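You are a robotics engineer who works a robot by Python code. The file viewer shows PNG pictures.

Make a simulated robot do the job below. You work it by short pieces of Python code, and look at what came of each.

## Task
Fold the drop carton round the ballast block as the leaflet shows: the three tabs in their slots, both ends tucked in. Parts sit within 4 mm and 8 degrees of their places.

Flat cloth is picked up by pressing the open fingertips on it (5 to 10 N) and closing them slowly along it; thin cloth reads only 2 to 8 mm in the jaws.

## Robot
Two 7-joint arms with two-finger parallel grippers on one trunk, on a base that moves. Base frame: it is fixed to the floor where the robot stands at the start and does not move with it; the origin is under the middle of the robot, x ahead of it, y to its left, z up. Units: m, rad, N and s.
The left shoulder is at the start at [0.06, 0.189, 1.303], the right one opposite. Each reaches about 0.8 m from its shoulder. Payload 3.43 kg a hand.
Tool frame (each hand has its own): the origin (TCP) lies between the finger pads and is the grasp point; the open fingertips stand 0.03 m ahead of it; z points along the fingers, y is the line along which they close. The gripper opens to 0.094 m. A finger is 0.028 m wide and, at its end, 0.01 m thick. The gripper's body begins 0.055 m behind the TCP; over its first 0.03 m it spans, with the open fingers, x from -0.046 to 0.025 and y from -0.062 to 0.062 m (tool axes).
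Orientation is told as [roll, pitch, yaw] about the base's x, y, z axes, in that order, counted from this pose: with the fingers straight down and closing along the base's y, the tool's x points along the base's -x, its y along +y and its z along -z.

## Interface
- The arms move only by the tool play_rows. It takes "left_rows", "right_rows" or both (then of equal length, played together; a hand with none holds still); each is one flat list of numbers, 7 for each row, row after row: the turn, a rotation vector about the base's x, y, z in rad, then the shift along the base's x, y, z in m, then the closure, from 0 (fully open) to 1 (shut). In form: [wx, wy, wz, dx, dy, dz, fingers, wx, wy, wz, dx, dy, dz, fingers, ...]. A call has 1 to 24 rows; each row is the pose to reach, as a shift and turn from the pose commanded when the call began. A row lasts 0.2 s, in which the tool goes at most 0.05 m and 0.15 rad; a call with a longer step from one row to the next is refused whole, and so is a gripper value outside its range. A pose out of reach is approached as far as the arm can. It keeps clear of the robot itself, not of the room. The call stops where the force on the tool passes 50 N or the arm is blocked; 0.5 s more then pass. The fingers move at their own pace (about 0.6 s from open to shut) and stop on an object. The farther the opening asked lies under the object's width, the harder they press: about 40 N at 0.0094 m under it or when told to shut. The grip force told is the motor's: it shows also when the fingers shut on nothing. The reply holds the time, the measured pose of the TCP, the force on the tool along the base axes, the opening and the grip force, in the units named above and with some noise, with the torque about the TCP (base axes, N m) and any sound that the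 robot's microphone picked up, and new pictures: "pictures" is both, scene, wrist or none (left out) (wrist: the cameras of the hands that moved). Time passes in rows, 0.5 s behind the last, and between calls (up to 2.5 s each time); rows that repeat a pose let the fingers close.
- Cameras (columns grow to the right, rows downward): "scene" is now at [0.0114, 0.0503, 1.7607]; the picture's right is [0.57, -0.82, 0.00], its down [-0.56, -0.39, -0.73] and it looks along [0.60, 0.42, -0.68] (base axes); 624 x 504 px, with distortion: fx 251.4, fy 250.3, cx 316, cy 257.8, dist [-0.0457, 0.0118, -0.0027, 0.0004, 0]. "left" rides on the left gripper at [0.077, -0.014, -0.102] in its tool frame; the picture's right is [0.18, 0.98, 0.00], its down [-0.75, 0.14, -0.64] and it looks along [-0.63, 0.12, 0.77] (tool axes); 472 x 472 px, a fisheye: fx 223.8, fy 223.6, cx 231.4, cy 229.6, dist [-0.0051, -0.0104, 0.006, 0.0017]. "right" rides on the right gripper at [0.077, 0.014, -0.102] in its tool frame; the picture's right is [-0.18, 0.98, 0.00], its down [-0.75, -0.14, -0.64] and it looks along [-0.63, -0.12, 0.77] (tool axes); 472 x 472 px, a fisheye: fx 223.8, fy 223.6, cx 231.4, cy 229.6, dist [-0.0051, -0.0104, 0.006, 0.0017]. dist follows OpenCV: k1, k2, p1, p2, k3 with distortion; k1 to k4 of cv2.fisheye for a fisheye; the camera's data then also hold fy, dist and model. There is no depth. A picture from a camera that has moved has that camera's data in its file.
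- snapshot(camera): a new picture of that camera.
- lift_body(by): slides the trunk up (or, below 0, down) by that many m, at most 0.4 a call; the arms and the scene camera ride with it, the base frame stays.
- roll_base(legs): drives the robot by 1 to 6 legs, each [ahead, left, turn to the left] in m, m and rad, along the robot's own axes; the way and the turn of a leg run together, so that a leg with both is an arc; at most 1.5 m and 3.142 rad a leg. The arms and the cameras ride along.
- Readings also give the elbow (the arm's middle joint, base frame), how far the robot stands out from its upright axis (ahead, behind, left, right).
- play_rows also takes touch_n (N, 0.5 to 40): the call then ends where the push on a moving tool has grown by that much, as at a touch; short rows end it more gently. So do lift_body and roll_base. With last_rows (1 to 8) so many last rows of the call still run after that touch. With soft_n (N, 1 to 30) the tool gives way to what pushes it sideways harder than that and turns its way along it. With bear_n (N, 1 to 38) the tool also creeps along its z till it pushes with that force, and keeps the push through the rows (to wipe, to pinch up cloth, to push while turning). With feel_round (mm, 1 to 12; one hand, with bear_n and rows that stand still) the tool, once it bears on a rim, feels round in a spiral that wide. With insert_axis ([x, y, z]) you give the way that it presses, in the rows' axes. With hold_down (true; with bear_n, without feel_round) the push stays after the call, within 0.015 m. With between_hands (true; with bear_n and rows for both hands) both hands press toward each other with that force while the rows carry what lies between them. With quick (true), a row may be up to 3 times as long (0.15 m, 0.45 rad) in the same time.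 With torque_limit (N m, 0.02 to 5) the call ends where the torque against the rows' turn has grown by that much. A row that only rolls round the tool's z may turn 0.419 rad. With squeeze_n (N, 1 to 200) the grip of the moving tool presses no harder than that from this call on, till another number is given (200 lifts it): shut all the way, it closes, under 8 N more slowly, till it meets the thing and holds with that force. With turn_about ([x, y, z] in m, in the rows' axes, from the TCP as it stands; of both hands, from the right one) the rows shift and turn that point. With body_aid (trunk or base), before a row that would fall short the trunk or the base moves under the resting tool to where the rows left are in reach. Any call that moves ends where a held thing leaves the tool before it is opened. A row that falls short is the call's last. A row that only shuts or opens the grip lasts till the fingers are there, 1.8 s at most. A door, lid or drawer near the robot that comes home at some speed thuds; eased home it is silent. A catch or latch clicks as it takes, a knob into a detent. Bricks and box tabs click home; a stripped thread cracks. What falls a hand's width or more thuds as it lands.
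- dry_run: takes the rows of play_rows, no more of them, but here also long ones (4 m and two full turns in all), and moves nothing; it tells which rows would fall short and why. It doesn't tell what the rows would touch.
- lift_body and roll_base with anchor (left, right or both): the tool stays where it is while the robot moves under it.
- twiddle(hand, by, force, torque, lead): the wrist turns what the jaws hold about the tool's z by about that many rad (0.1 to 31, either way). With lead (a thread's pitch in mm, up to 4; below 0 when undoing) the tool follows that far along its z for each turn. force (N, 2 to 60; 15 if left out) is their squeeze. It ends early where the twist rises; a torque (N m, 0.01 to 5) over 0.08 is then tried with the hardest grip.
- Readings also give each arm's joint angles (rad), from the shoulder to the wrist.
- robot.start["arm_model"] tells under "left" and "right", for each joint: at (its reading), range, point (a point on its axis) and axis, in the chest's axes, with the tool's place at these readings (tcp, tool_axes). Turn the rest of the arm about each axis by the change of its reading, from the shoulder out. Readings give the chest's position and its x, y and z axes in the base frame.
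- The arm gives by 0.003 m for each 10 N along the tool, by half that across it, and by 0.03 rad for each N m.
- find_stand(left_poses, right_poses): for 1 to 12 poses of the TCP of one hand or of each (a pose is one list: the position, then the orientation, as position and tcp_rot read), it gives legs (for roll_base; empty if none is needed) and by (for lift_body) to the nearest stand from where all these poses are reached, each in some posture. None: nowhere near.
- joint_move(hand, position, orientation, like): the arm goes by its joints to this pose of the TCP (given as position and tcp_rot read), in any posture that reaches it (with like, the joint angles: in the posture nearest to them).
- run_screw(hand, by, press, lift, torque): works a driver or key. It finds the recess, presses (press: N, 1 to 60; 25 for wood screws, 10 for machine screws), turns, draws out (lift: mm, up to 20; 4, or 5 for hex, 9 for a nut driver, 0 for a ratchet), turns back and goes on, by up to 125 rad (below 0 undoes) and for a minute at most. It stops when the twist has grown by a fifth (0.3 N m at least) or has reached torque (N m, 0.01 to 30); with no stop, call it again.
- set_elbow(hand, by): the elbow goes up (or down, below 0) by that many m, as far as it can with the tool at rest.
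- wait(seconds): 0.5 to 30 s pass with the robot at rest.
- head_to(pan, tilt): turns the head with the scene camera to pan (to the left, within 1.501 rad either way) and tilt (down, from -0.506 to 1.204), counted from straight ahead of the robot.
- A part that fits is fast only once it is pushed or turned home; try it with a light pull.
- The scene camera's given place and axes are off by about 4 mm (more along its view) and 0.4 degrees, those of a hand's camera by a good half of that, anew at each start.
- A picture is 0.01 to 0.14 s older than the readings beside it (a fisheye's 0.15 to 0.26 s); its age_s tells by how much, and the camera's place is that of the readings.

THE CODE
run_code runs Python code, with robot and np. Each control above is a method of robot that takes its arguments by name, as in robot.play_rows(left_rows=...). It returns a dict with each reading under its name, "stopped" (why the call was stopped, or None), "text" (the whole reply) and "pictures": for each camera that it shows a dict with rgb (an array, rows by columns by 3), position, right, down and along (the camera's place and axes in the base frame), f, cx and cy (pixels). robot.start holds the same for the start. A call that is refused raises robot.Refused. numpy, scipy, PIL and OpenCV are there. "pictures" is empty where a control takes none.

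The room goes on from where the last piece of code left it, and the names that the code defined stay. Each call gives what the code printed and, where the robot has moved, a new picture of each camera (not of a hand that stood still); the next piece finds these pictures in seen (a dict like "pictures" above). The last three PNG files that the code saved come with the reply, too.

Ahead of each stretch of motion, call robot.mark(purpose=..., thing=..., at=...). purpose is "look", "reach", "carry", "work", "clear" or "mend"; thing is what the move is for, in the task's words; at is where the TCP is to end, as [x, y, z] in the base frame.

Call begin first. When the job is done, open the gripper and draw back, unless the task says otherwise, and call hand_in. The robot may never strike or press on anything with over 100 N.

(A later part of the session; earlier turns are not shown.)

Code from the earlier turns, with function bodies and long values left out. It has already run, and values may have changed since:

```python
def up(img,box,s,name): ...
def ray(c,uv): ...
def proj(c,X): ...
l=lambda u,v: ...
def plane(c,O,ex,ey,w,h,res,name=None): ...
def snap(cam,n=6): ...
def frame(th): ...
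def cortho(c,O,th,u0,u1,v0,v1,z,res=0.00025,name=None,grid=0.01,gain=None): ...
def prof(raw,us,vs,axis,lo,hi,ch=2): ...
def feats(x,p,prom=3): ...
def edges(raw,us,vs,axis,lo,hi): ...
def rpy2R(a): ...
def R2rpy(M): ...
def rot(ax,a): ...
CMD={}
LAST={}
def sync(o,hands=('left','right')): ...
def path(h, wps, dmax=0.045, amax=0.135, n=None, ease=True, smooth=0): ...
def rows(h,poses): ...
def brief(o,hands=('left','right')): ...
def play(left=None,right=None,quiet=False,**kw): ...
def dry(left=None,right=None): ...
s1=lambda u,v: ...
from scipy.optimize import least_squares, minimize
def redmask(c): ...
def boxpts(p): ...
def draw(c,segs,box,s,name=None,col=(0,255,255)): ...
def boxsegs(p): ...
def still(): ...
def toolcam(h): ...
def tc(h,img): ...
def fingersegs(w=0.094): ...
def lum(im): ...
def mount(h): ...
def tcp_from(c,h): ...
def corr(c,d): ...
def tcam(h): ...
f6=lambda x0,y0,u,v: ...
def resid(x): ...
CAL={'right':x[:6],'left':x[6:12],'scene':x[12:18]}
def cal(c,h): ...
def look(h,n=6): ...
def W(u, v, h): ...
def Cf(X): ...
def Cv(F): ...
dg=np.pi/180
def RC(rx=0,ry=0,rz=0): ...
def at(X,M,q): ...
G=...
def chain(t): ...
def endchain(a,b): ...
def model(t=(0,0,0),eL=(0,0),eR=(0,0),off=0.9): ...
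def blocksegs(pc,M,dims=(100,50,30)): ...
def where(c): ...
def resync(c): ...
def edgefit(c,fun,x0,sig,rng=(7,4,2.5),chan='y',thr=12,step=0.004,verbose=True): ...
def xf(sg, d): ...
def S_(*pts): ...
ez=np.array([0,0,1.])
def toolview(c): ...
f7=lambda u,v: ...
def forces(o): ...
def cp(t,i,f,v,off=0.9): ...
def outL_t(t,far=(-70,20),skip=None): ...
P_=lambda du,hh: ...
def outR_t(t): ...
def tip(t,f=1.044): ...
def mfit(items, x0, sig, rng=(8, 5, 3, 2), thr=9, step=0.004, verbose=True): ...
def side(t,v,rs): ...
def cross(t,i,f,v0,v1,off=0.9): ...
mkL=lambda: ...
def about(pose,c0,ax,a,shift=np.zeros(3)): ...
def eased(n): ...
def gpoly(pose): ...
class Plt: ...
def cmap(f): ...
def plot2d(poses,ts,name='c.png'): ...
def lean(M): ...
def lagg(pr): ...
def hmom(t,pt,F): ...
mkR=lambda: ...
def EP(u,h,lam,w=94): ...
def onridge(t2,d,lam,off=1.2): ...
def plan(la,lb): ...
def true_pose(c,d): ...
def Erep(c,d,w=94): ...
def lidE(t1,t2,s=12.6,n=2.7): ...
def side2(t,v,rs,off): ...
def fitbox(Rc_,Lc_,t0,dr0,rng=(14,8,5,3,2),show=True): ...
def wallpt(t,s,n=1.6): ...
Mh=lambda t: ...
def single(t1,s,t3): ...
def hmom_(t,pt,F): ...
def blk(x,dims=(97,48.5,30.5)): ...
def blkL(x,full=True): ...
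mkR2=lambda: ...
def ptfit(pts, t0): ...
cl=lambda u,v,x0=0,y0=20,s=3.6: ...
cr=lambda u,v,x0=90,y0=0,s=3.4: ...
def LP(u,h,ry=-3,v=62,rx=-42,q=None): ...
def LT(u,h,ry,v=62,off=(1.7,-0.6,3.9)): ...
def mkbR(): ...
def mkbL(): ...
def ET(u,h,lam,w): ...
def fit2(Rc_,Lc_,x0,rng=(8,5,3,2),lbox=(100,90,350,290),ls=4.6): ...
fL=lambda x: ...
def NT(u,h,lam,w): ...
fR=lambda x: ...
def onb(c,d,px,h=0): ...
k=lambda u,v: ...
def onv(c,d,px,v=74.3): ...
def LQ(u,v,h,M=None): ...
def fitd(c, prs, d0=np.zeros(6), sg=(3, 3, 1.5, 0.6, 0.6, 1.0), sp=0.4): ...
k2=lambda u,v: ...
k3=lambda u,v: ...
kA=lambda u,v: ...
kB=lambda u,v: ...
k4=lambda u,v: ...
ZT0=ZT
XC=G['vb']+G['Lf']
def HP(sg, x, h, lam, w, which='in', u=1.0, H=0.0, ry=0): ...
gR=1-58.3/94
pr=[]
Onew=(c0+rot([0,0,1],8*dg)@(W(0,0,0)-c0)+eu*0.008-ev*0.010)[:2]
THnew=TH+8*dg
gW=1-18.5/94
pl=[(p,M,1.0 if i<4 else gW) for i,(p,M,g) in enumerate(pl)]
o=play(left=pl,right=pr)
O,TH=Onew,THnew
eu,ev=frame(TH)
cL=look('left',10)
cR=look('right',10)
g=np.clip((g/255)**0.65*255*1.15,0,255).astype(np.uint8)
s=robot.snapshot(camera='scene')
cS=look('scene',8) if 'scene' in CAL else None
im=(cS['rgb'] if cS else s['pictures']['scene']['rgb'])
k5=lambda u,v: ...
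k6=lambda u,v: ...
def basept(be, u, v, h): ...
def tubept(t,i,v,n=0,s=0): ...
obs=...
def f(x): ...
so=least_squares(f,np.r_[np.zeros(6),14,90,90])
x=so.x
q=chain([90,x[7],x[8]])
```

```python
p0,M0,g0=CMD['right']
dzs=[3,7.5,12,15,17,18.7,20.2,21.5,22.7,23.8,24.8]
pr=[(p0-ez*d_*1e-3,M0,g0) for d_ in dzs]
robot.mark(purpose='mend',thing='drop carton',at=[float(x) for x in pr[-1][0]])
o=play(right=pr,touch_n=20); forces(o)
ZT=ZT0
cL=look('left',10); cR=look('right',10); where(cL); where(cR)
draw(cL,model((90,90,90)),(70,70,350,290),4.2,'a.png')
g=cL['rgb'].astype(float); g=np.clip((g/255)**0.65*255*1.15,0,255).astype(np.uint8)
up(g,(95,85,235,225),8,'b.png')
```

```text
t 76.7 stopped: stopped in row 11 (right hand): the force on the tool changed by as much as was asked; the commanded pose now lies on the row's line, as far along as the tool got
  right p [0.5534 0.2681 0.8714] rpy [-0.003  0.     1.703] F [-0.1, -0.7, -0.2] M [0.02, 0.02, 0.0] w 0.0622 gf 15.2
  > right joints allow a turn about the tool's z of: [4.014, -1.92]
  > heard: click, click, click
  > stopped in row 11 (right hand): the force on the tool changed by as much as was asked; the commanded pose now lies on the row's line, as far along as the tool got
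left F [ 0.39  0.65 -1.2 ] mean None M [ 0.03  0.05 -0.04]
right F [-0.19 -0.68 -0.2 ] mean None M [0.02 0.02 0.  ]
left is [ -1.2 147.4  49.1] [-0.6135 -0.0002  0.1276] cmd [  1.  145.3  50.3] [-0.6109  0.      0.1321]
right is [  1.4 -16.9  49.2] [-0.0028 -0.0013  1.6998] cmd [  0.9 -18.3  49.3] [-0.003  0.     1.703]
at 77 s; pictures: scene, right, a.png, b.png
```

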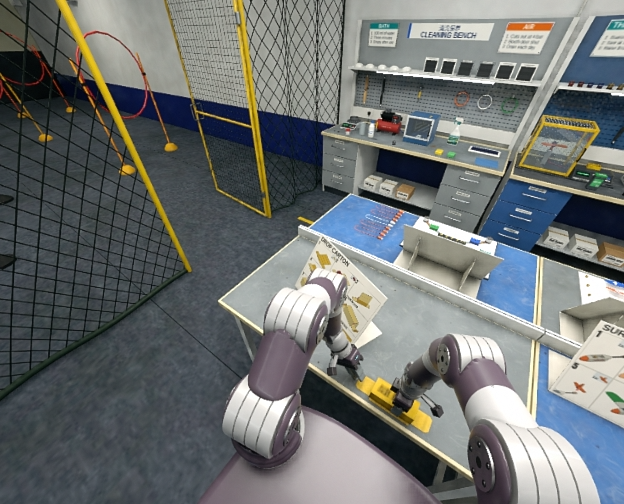

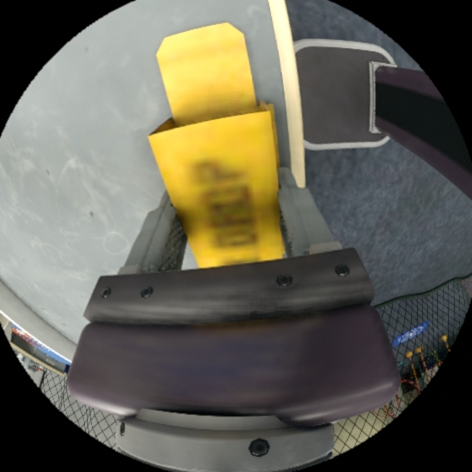

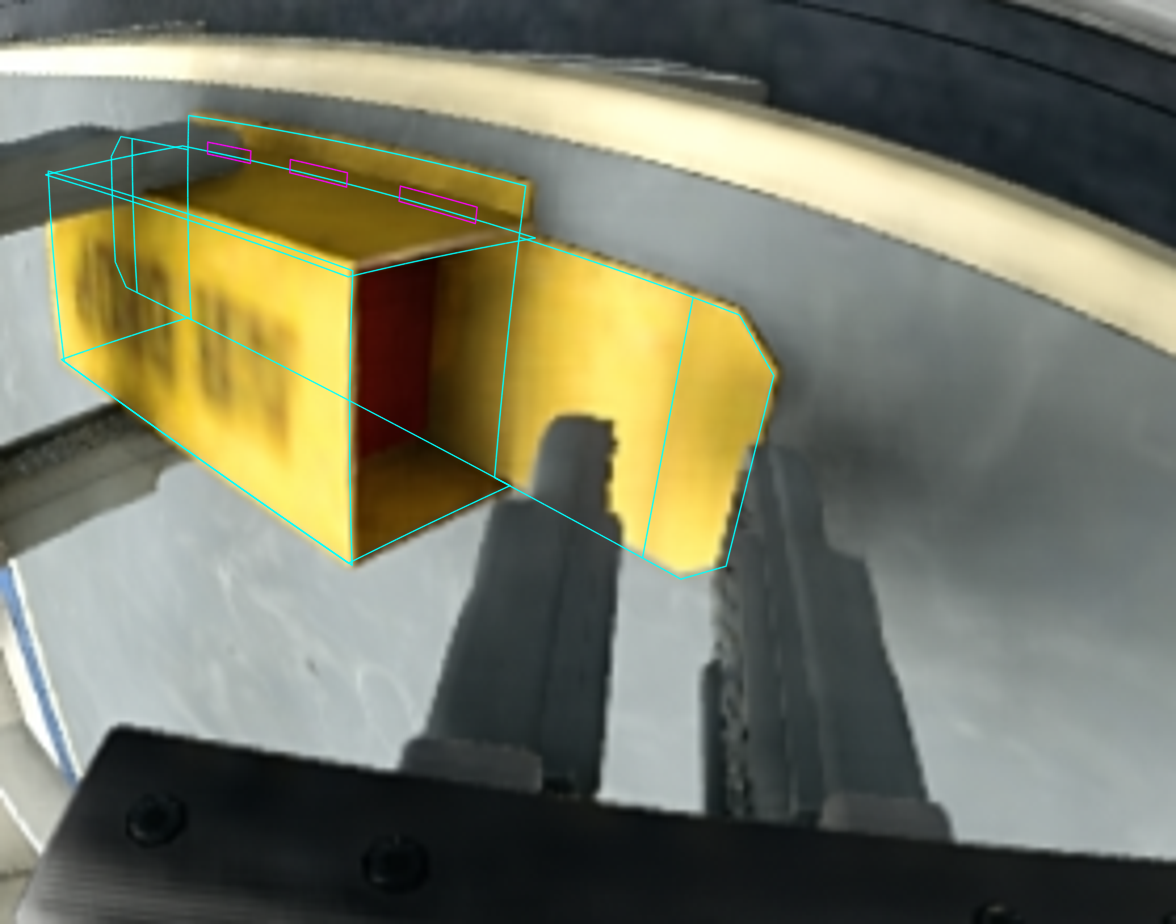

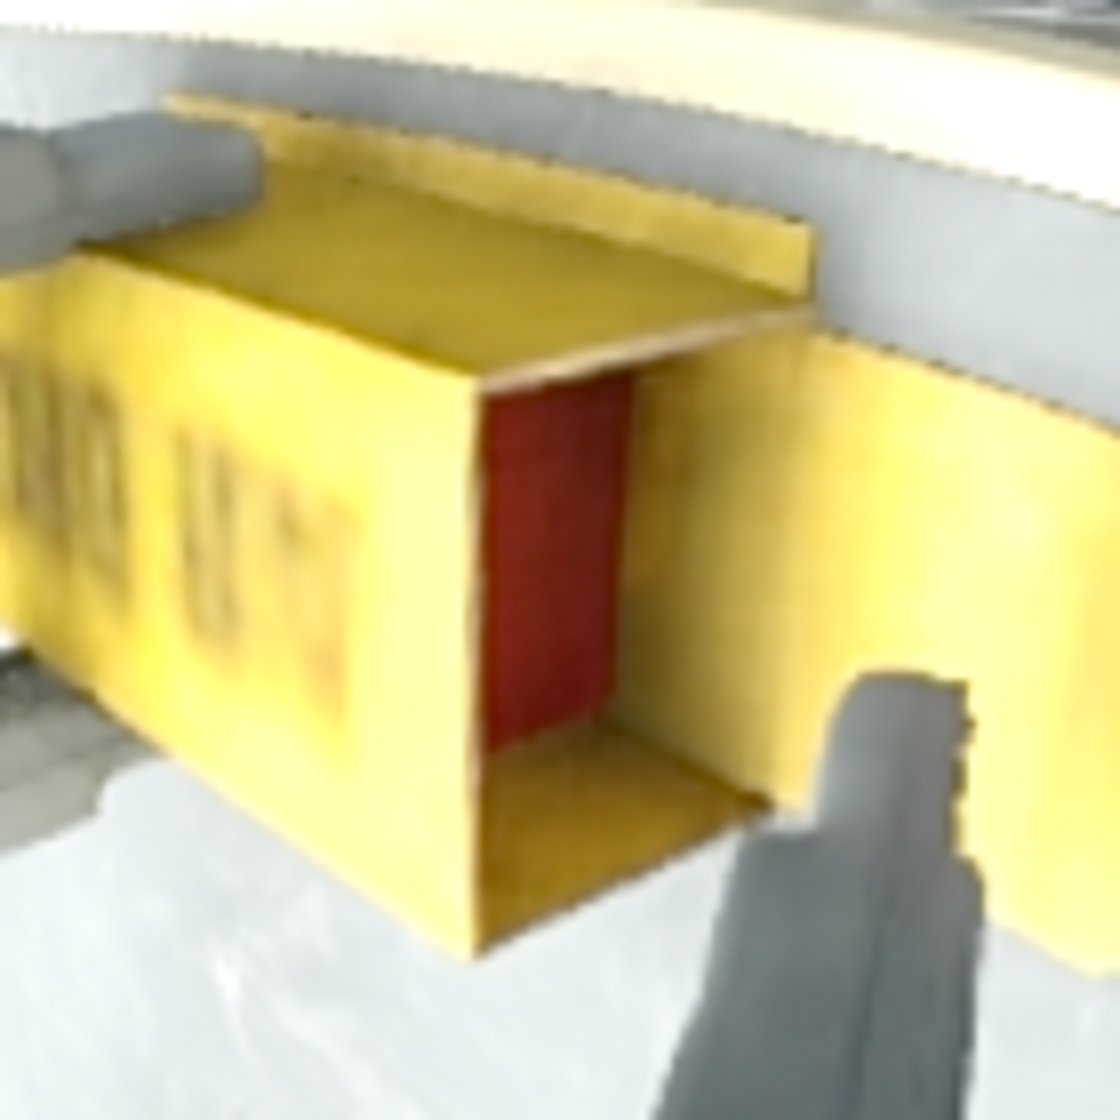

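```python
def tilt(pose,tau,sg=1): return about(pose,W(0,-sg*72,-2),eu,sg*tau)
base_R=tuple(CMD['right']); base_R=(base_R[0],base_R[1],gR)
TAU=4.7
pr=[tilt(base_R,TAU*x) for x in eased(4)]
pr=[(p-ez*0.0004*x,M,g) for (p,M,g),x in zip(pr,eased(4))]
robot.mark(purpose='work',thing='drop carton',at=[float(x) for x in pr[-1][0]])
o=play(right=pr); forces(o)
cL=look('left',10); cR=look('right',10); where(cL); where(cR)
def tseg(sg_,tau,sg=1):
    c0=W(0,-sg*72,-2); Q=rot(eu,sg*tau*dg); return [(c0+Q@(s_[0]-c0),c0+Q@(s_[1]-c0))+tuple(s_[2:]) for s_ in sg_]
draw(cL,tseg(model((90,90,90)),TAU),(70,70,350,290),4.2,'a.png')
g=cL['rgb'].astype(float); g=np.clip((g/255)**0.8*255,0,255).astype(np.uint8)
up(g,(110,85,280,235),6.5,'b.png')
```

```text
t 78.0 stopped: None
  right p [0.553  0.265  0.8755] rpy [ 0.002 -0.079  1.7  ] F [-0.1, 0.7, 0.3] M [-0.15, 0.0, -0.04] w 0.0621 gf 14.4
  > right joints allow a turn about the tool's z of: [5.76, -1.571]
left F [ 0.27 -0.24 -0.3 ] mean None M [0.01 0.05 0.02]
right F [-0.01  0.71  0.3 ] mean None M [-0.15  0.02 -0.04]
left is [ -1.4 147.8  48.9] [-0.6143  0.0002  0.1272] cmd [  1.  145.3  50.3] [-0.6109  0.      0.1321]
right is [  0.6 -20.8  52.7] [ 0.0024 -0.0791  1.699 ] cmd [  0.9 -22.7  53.1] [-0.003 -0.082  1.703]
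at 78 s; pictures: scene, right, a.png, b.png
```

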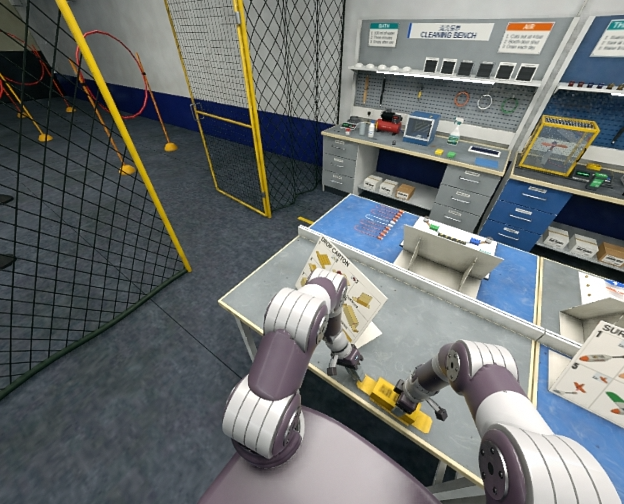

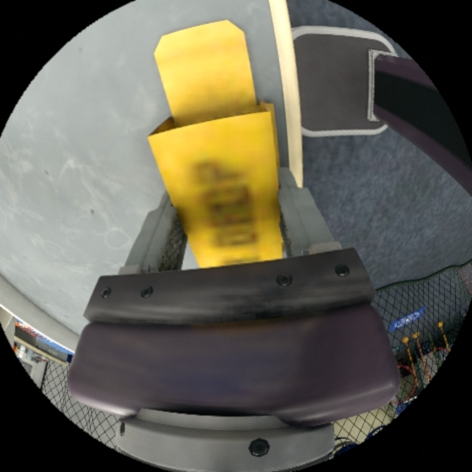

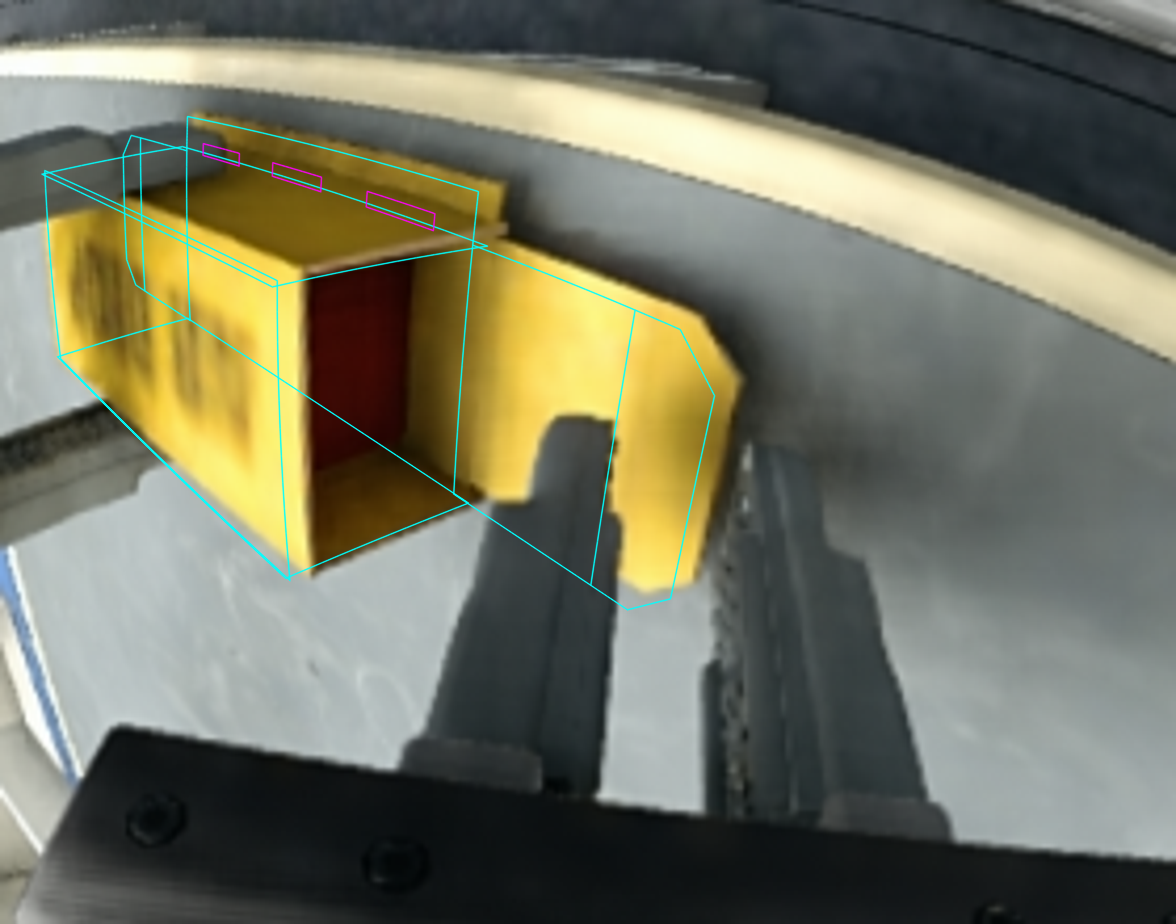

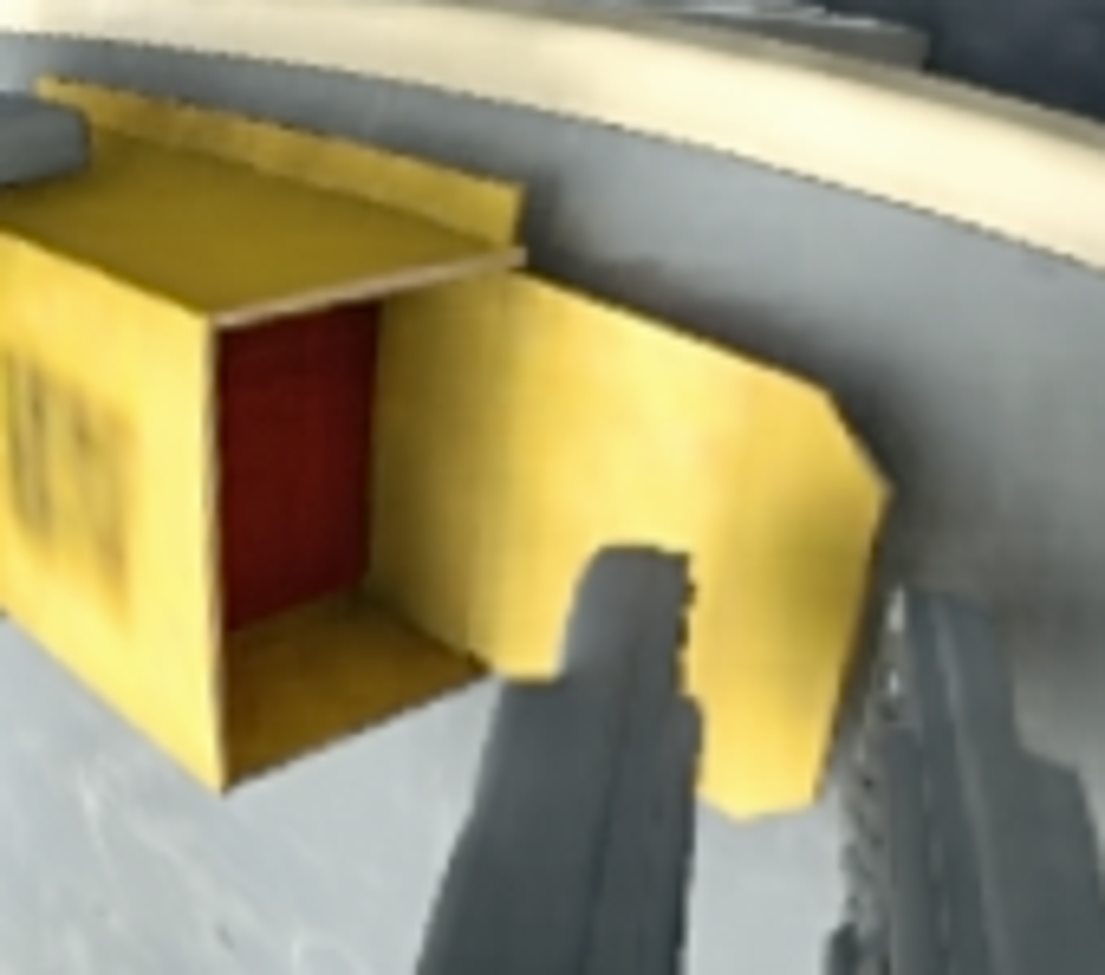

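```python
def endpts(sg): return dict(lipN=(-37.8,sg*70.2,0),lipF=(-37.8,-sg*70.2,0),foot=(-29.2,sg*74.3,0.5),ridge=(-29.2,sg*74.3,45.8),back=(31.2,sg*74.3,45.8),hinge=(30.5,sg*74.3,-0.5),
   t1=(-27,sg*122.2,-0.3),t2=(-19,sg*131.2,-0.8),t3=(21,sg*131.2,-0.8),t4=(29,sg*122.2,0),ridgeF=(-29.2,-sg*74.3,45.8),backF=(31.2,-sg*74.3,45.8))
E=endpts(1)
pk=dict(lipN=(508,184),lipF=(192,113),foot=(508,229),ridge=(302,269),back=(312,576),hinge=(487,499),t1=(700,316),t2=(743,379),t3=(694,583),t4=(645,594))
dT=fitd(cL,[(E[n],k6(*p)) for n,p in pk.items()],[0,0,5,4,0,0],sg=(4,4,4,3,1,2))
for P in [(1,131.2,-1.9),(1,XC,0),(1,70,-2),(1,-72,-2),(1,74.3,46)]:
    print(P,Cf(xf([(W(*P),W(*P))],dT)[0][0]).round(1))
p,M=tcp_from(cL['raw'],'left'); w=o['left_width']*1e3
for nm,y in(('in',-w/2),('out',w/2),('outback',w/2+10)): print(nm,Cf(p+M@np.array([0,y,30])*1e-3).round(1))
fs=[]
for y0,y1 in((-w/2,-w/2-10),(w/2,w/2+10)):
    P=[p+M@np.array(q)*1e-3 for q in[(14,y0,30),(14,y1,30),(-14,y1,30),(-14,y0,30),(14,y0,30),(14,y0,10)]]
    fs+=[(a,b,(255,0,0)) for a,b in zip(P,P[1:])]
draw(cL,xf(model((90,90,90)),dT)+fs,(110,85,290,235),6.5,'a.png')
```

```text
d [-0.44 -0.39  1.77  3.48 -0.31  0.12] res [-1.8  0.3  0.7  0.2 -0.1  0.8 -0.2 -0.2 -0.9 -0.6 -0.4 -0.7  1.5  0.5 -0.2  0.5  0.4 -0.7  1.  -0.2]
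(1, 131.2, -1.9) [  0.3 130.7   7.8]
(1, 112.5, 0) [  0.3 111.9   8.6]
(1, 70, -2) [ 0.4 69.6  4. ]
(1, -72, -2) [  0.7 -72.1  -4.6]
(1, 74.3, 46) [ 0.2 71.  52.2]
in [ -1.5 122.7  29.8]
out [ -1.5 138.2  18.9]
outback [ -1.4 146.4  13.2]
at 78 s; pictures: a.png
```

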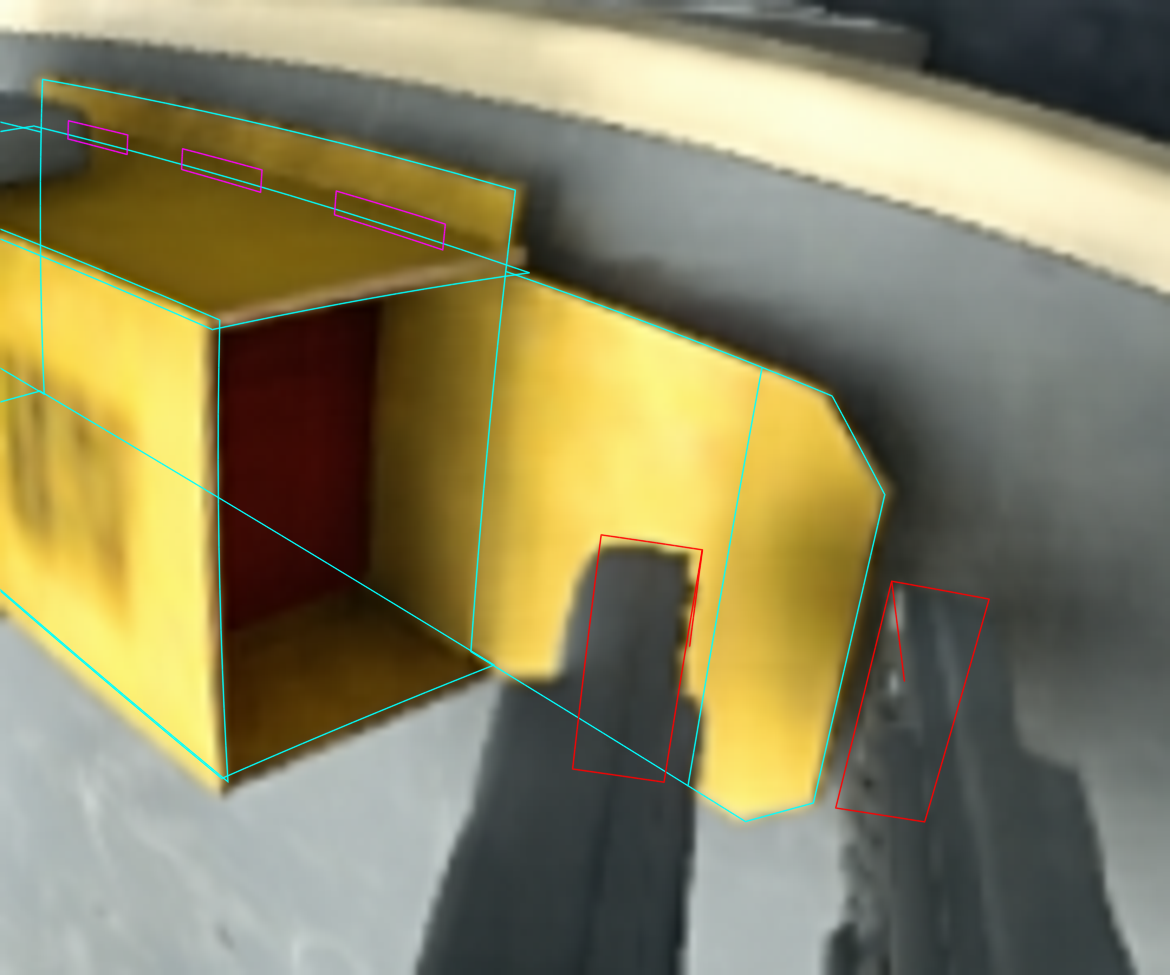

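```python
pk0=dict(lipN=(535,181),lipF=(191,114),foot=(533,226),ridge=(350,263),back=(352,570),hinge=(512,488),t1=(741,307),t2=(779,374),t4=(682,575))
d0=fitd(cL,[(E[n],k6(*p)) for n,p in pk0.items()],[0,0,0,0,0,0],sg=(4,4,4,3,1,2))
pk1={n:pk[n] for n in pk0}
d1=fitd(cL,[(E[n],k6(*p)) for n,p in pk1.items()],[0,0,5,4,0,0],sg=(4,4,4,3,1,2))
for P in [(1,131.2,-1.9),(1,XC,0),(1,70,-2),(1,-72,-2),(1,74.3,46)]:
    print(P,Cf(xf([(W(*P),W(*P))],d0)[0][0]).round(1),Cf(xf([(W(*P),W(*P))],d1)[0][0]).round(1))
# joint fit of the tube's true corners from both states
def f(x):
    r=[]
    En=dict(E); En['ridge']=(x[12],x[16],x[13]); En['back']=(x[14],x[16],x[15]); En['foot']=(x[12],x[16],0.5);En['hinge']=(x[14]-0.7,x[16],-0.5)
    for d,pp in((x[:6],pk0),(x[6:12],pk)):
        for n,px in pp.items(): r.append((proj(cL,xf([(W(*En[n]),W(*En[n]))],d)[0][0])[0]-k6(*px))/0.4)
    piv=lambda d:Cf(xf([(W(1,-72,-2),W(1,-72,-2))],d)[0][0])
    return np.r_[np.concatenate(r),x[:6]/np.array([2,2,1.5,0.5,0.5,1]),(piv(x[6:12])-piv(x[:6]))/np.array([0.7,1.2,0.7]),(x[12:17]-[-29.2,45.8,31.2,45.8,74.3])/1.0]
so=least_squares(f,np.r_[d0,d1,-29.2,45.8,31.2,45.8,74.3]); print(so.x.round(1)); print((so.fun[:38]*0.4).round(1))
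for P in [(1,131.2,-1.9),(1,XC,0),(1,70,-2),(1,-72,-2),(1,74.3,46)]:
    print(P,Cf(xf([(W(*P),W(*P))],so.x[:6])[0][0]).round(1),Cf(xf([(W(*P),W(*P))],so.x[6:12])[0][0]).round(1))
```

```text
d [-0.66  0.48 -0.99  0.02 -0.12  0.11] res [-1.4  0.4  0.1 -0.   1.   0.5 -0.1  0.4 -0.7 -0.7 -0.1 -0.4  0.7  0.8  0.1 -1.   0.5  0. ]
d [-0.39 -0.53  1.7   3.39 -0.24  0.15] res [-1.8  0.3  0.6  0.3 -0.1  0.7 -0.1 -0.2 -0.7 -0.6 -0.4 -0.8  1.5  0.4 -0.2  0.4  1.1 -0.4]
(1, 131.2, -1.9) [  0.1 131.7  -2.8] [  0.3 130.6   7.6]
(1, 112.5, 0) [  0.1 113.   -0.9] [  0.3 111.8   8.4]
(1, 70, -2) [ 0.2 70.5 -3. ] [ 0.4 69.5  3.8]
(1, -72, -2) [  0.5 -71.5  -3. ] [  0.8 -72.3  -4.5]
(1, 74.3, 46) [ 0.1 74.8 45. ] [ 0.2 70.9 52. ]
[ -0.8   0.3  -1.3   0.2  -0.    0.   -0.7  -0.4   2.1   3.4  -0.3  -0.  -29.4  45.7  32.   45.1  74.5]
[-1.5  0.3  0.3 -0.3  1.1  0.3 -0.1  0.1 -0.1 -0.4 -0.2  0.3  0.4  0.8 -0.2 -1.   0.2 -0.1 -1.9  0.2  0.5 -0.1 -0.1  0.5 -0.1 -0.6 -0.3 -0.1 -0.6
  0.   1.4  0.5 -0.3  0.5  0.2 -0.8  0.8 -0.2]
(1, 131.2, -1.9) [  0.1 131.5  -2.8] [  0.3 130.7   8. ]
(1, 112.5, 0) [  0.1 112.8  -0.9] [  0.2 111.9   8.8]
(1, 70, -2) [ 0.2 70.3 -3. ] [ 0.3 69.6  4.2]
(1, -72, -2) [  0.2 -71.7  -3.5] [  0.3 -72.2  -4.2]
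(1, 74.3, 46) [ 0.1 74.5 45. ] [-0.  71.  52.4]
at 78 s; pictures: none, as the robot has not moved
```

```python
resync(cL); CMD['left'][2]=gW; w_=18.9
def HPg(sg,x,h,lam,which='in',u=0.5,w=None,g=None):
    w=w_ if w is None else w; P=HP(sg,x,h,lam,w,which,u); return (P[0],P[1],gW if g is None else g)
pl=path('left',[HPg(1,132.8,8.5,30,'out'),HPg(1,109.3,13.0,28)],n=5,smooth=1)
pr=[tilt(base_R,TAU+1.3*x) for x in eased(3)]; pr=[(p-ez*0.0004,M,g) for p,M,g in pr]
for p,M,g in pl: print([Cf(p+M@np.array([0,y,30])*1e-3)[1:].round(1) for y in(-w_/2,w_/2,w_/2+10)])
robot.mark(purpose='reach',thing='drop carton',at=[float(x) for x in pl[-1][0]])
o=play(left=pl,right=pr); forces(o)
cL=look('left',10); where(cL)
def fing(c,w,col=(255,0,0)):
    p,M=tcp_from(c['raw'],c['h']); fs=[]
    for y0,y1 in((-w/2,-w/2-10),(w/2,w/2+10)):
        P=[p+M@np.array(q)*1e-3 for q in[(14,y0,30),(14,y1,30),(-14,y1,30),(-14,y0,30),(14,y0,30),(14,y0,10)]]
        fs+=[(a,b,col) for a,b in zip(P,P[1:])]
    return fs
dT=np.array([-0.7,-0.5,3.7,4.7,-0.3,0])
draw(cL,xf(model((90,90,90)),dT),(110,85,300,255),6,'a.png')
g=cL['rgb'].astype(float); g=np.clip((g/255)**0.8*255,0,255).astype(np.uint8)
up(g,(110,85,300,255),6,'b.png')
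```

```text
[array([121.3,  27.3]), array([136.9,  16.7]), array([145.2,  11.1])]
[array([119.4,  23.6]), array([135.4,  13.5]), array([143.8,   8.1])]
[array([116.6,  19.5]), array([132.9,   9.8]), array([141.5,   4.7])]
[array([113. ,  15.7]), array([129.5,   6.5]), array([138.3,   1.7])]
[array([109.3,  13. ]), array([126. ,   4.1]), array([134.8,  -0.6])]
t 79.4 stopped: None
  left p [0.5343 0.4142 0.8587] rpy [-0.484 -0.005  0.13 ] F [-0.9, 1.2, 0.3] M [0.02, 0.02, 0.02] w 0.0191 gf 1.1
  right p [0.5541 0.2607 0.8753] rpy [ 0.001 -0.101  1.702] F [0.6, -0.6, -1.1] M [-0.18, 0.01, -0.01] w 0.0621 gf 14.5
  > left joints allow a turn about the tool's z of: [2.094, -4.712]
  > right joints allow a turn about the tool's z of: [5.934, -1.571]
left F [-0.73  1.31  0.3 ] mean None M [0.02 0.02 0.02]
right F [ 0.52 -0.67 -1.1 ] mean None M [-0.18  0.03 -0.01]
left is [  1.4 130.8  36.1] [-0.4869 -0.0015  0.1323] cmd [  0.5 131.7  35.1] [-0.4887  0.      0.1321]
at 79 s; pictures: scene, left, a.png, b.png
```

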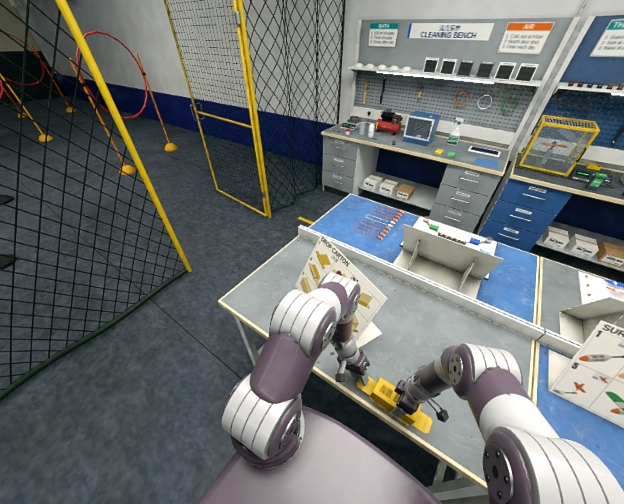

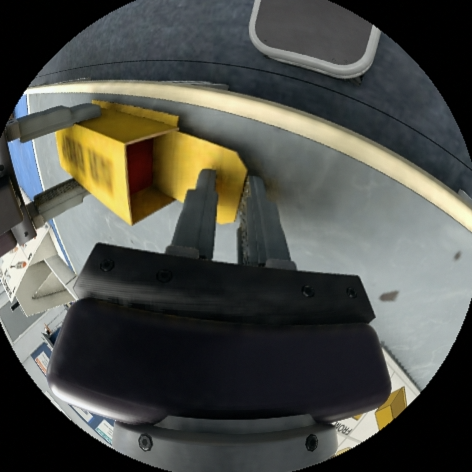

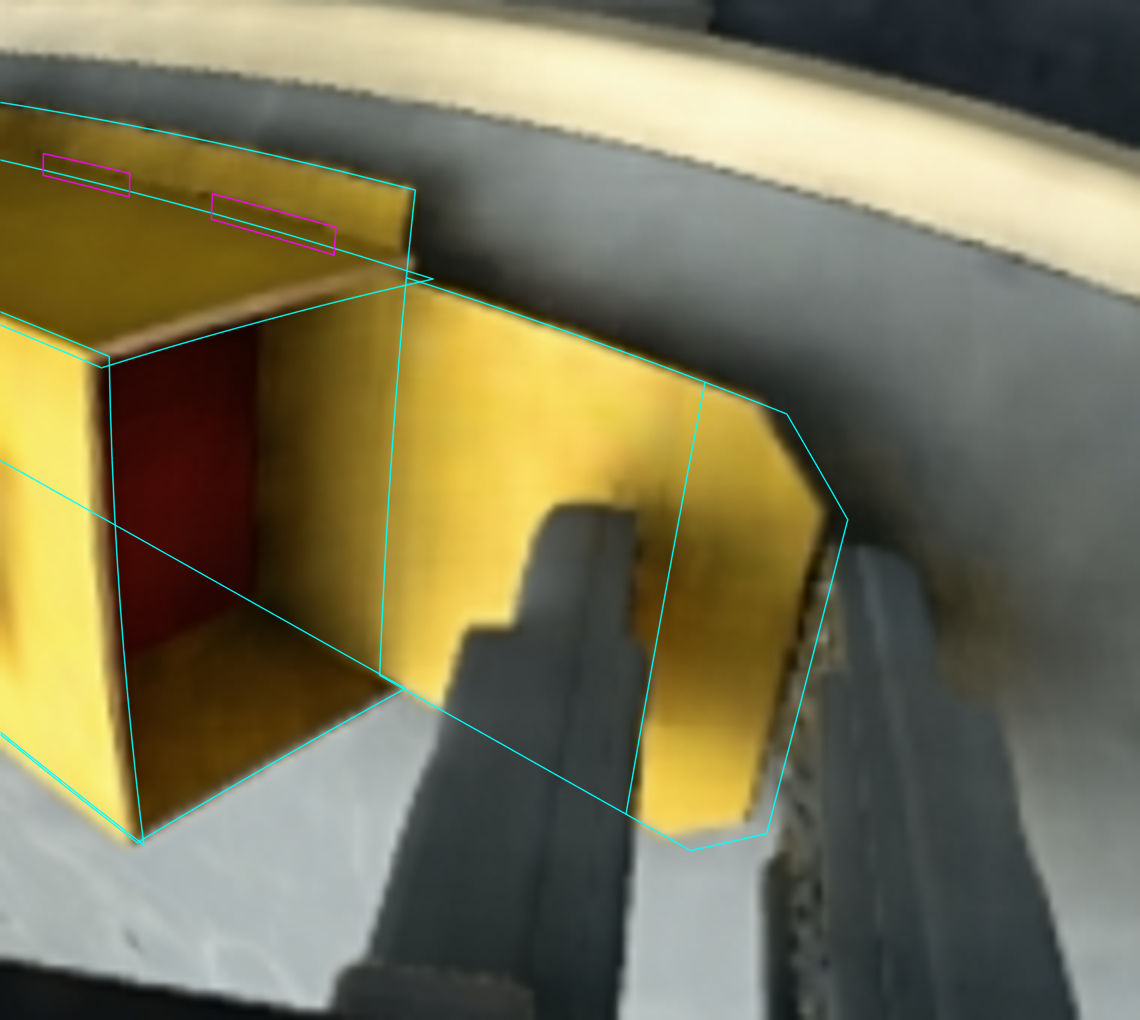

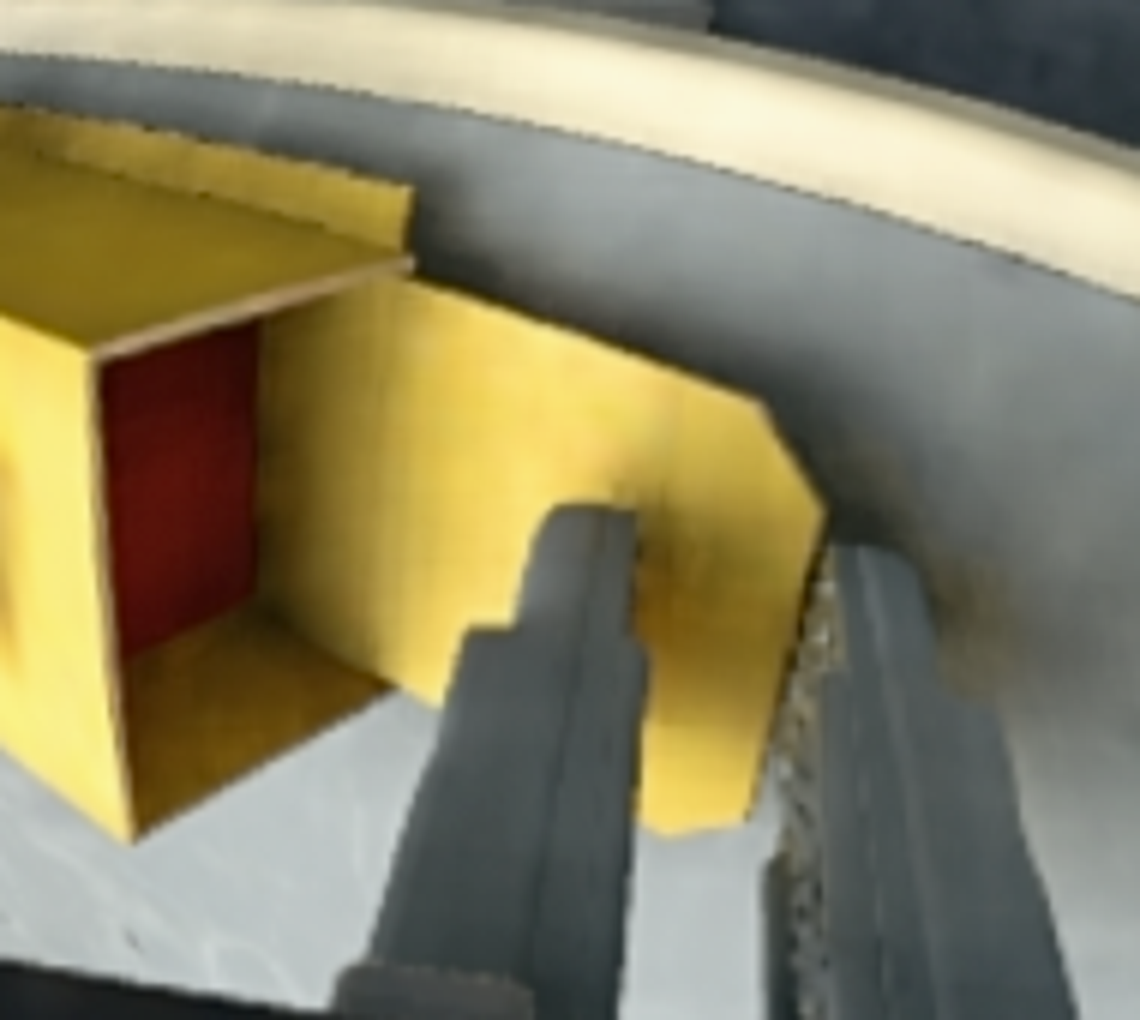

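```python
def tpt(sg,a,b,u,s,n=0.0,onflap=False):
    q=endchain(a,b); an=(a if onflap else a+b)*dg; P=(q[0] if onflap else q[1])+s*np.array([np.cos(an),np.sin(an)])+n*np.array([-np.sin(an),np.cos(an)]); return (u,sg*P[0],P[1])
def EF(sg):
    E_={n:(lambda a,b,P=P:P) for n,P in endpts(sg).items()}
    E_['ridge']=lambda a,b:(-29.4,sg*74.5,45.7); E_['back']=lambda a,b:(32,sg*74.5,45.2); E_['foot']=lambda a,b:(-29.4,sg*74.5,0.5); E_['hinge']=lambda a,b:(31.3,sg*74.5,-0.5)
    E_.update(t1=lambda a,b:tpt(sg,a,b,-27,9.7,0.5),t2=lambda a,b:tpt(sg,a,b,-19,18.7),t3=lambda a,b:tpt(sg,a,b,21,18.7),t4=lambda a,b:tpt(sg,a,b,29,9.7,0.5),
              c1=lambda a,b:tpt(sg,a,b,-27,0,0),c2=lambda a,b:tpt(sg,a,b,29,0,0))
    return E_
def efit(c,sg,pk,kf,d0,ab0,sd=(3,3,3,1.5,0.7,1),sab=(5,10),w=None):
    E_=EF(sg); d0=np.array(d0,float)
    def f(x):
        r=[(proj(c,xf([(W(*E_[n](*x[6:])),)*2],x[:6])[0][0])[0]-kf(*px))/0.4 for n,px in pk.items()]
        return np.r_[np.concatenate(r),(x[:6]-d0)/np.array(sd),(x[6:]-ab0)/np.array(sab)]
    so=least_squares(f,np.r_[d0,ab0]); x=so.x; print('d',x[:6].round(1),'a,b',x[6:].round(1),'sd',np.sqrt(np.diag(np.linalg.inv(so.jac.T@so.jac)))[6:].round(1),'res',(so.fun[:-8]*0.4).round(1))
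    T=lambda P:(Cf(xf([(W(*P),)*2],x[:6])[0][0])[1:]*[sg,1]).round(1)
    print('hinge',T((1,sg*70.2,-0.9)),'crease',T(tpt(sg,*x[6:],1,0)),'tip',T(tpt(sg,*x[6:],1,18.7,-1)),'lid edge low',T((1,sg*74.4,44.1)))
    p,M=tcp_from(c['raw'],c['h']); w=LAST['o'][c['h']+'_width']*1e3 if w is None else w
    print('back,in,out,outback',[(Cf(p+M@np.array([0,sg*y,30])*1e-3)[1:]*[sg,1]).round(1) for y in(-w/2-10,-w/2,w/2,w/2+10)],'u',Cf(p+M[:,2]*0.03)[0].round(1))
    return x
k7=lambda u,v:cl(u,v,110,85,6)
xe=efit(cL,1,dict(lipN=(414,188),foot=(414,262),ridge=(93,355),back=(134,845),hinge=(397,688),t1=(765,402),t2=(826,512),t3=(750,818),t4=(665,838)),k7,dT,[0,0])
```

```text
d [-0.7 -3.5  2.2  4.5  0.1 -0.3] a,b [ 2.2 -3.7] sd [1.  3.5] res [-1.5 -0.2  1.1  0.1  0.  -0.8  0.2 -0.1 -0.3 -0.  -0.4  1.1 -0.  -0.3 -0.2  0.1  1.1  0. ]
hinge [66.5  6.8] crease [108.6  11.6] tip [127.3  11.6] lid edge low [67.2 51.9]
back,in,out,outback [array([99.5, 18.7]), array([108.3,  14.1]), array([125.2,   5.1]), array([134. ,   0.4])] u 1.5
at 79 s; pictures: none, as the robot has not moved
```

```python
p,M=tcp_from(cL['raw'],'left'); offL=CMD['left'][0]-p; print(Cv(offL)*1e3)
def oL(P): return (P[0]+offL,P[1],P[2])
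xs=eased(6)
pl=[oL(HPg(1,106.2,12.7,26.5,u=1.3))]+[oL(HPg(1,105.8-1.0*x,12.4,26.5-29.5*x,u=1.3)) for x in xs]
robot.mark(purpose='work',thing='drop carton',at=[float(x) for x in pl[-1][0]])
o=play(left=pl); forces(o)
cL=look('left',10); where(cL)
dT=xe[:6].copy()
draw(cL,xf(model((90,90,90),eL=(0,35)),dT),(110,95,300,265),6,'a.png')
g=cL['rgb'].astype(float); g=np.clip((g/255)**0.8*255,0,255).astype(np.uint8)
up(g,(110,95,300,265),6,'b.png')
```

```text
[-0.  0. -0.]
t 81.2 stopped: None
  left p [0.5363 0.3976 0.8642] rpy [ 0.059 -0.005  0.131] F [-1.8, 2.8, 0.6] M [0.05, 0.04, 0.03] w 0.0191 gf 1.1
  > left joints allow a turn about the tool's z of: [2.269, -5.585]
left F [-1.42  3.01  0.6 ] mean None M [0.05 0.03 0.03]
right F [ 1.74 -2.85 -3.4 ] mean None M [-0.23  0.02 -0.09]
left is [  1.  111.1  42.3] [ 0.0594 -0.0036  0.1324] cmd [  0.4 113.6  41.8] [0.0524 0.     0.1321]
at 81 s; pictures: scene, left, a.png, b.png
```

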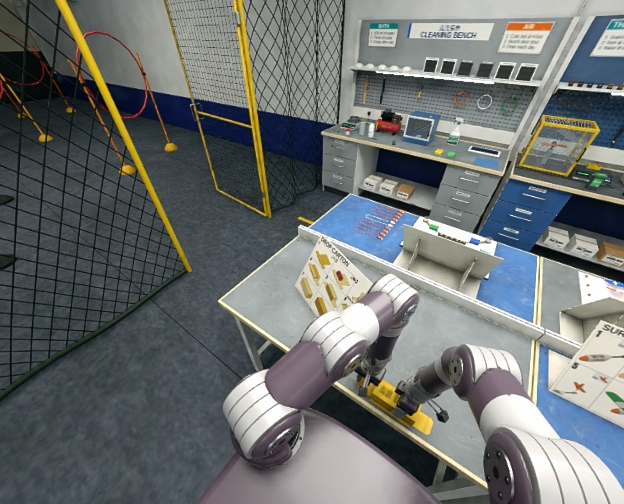

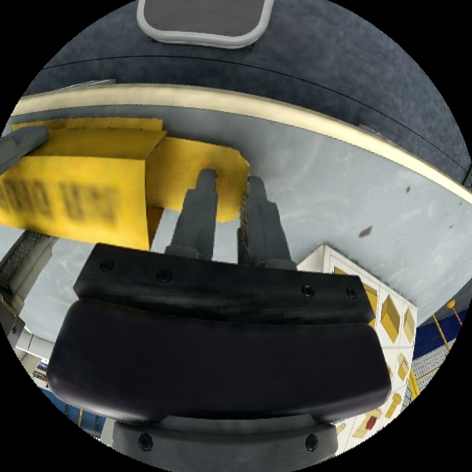

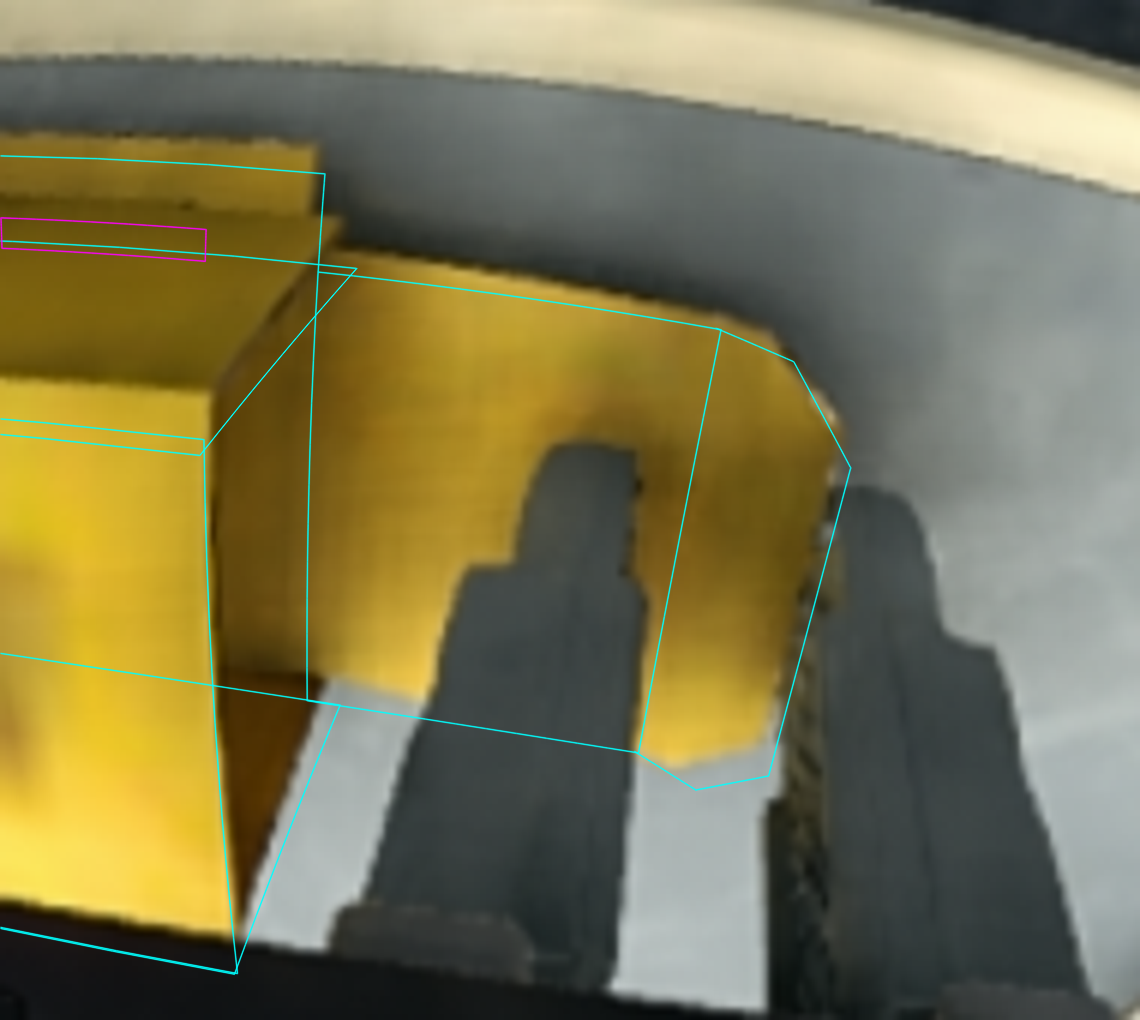

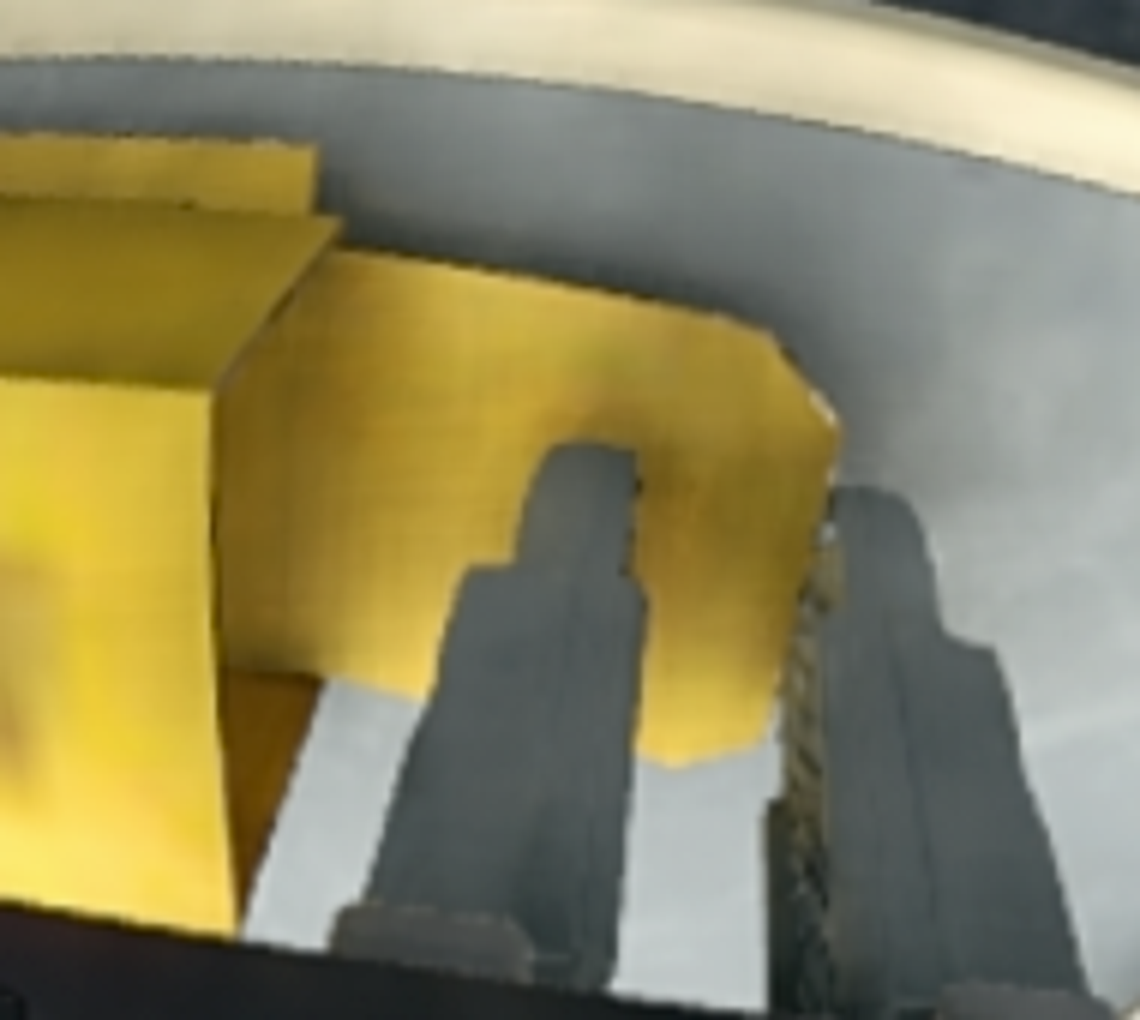

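```python
k8=lambda u,v:cl(u,v,110,95,6)
xe=efit(cL,1,dict(lipN=(320,146),foot=(345,218),ridge=(213,390),hinge=(322,677),c1=(725,315),t1=(772,332),t2=(840,425),t3=(770,738),t4=(675,770)),k8,dT,[0,30],sab=(8,20))
draw(cL,xf(model((90,90,90),eL=xe[6:]),xe[:6])+fing(cL,19.1),(110,95,300,265),6,'a.png')
print(o['left_joint angles'],o['left_elbow'],o['right_elbow']); print(robot.start['arm_model']['left'] if False else [j['range'] for j in robot.start['arm_model']['left']['joints']] if 'joints' in robot.start['arm_model']['left'] else robot.start['arm_model']['left'].keys())
```

```text
d [-4.1 -5.8  0.9  2.4 -0.  -1.2] a,b [ 4.7 26. ] sd [0.8 2. ] res [-0.1 -0.6  1.   0.8 -0.1 -0.2  0.6  0.9 -3.5 -2.2  1.9  0.3  0.9  1.7 -1.6  0.6  1.  -1.4]
hinge [64.3  2.9] crease [106.3   8.1] tip [122.5  17.4] lid edge low [66.7 48. ]
back,in,out,outback [array([93.4, 11.2]), array([103.4,  11.8]), array([122.5,  12.9]), array([132.4,  13.5])] u 1.1
[-0.278, 1.271, 0.105, 1.794, 1.285, -0.061, -1.009] [0.5086, 0.3897, 1.339] [0.4754, 0.1953, 1.3383]
dict_keys(['at', 'range', 'point', 'axis', 'slides', 'tcp', 'tool_axes'])
at 81 s; pictures: a.png
```

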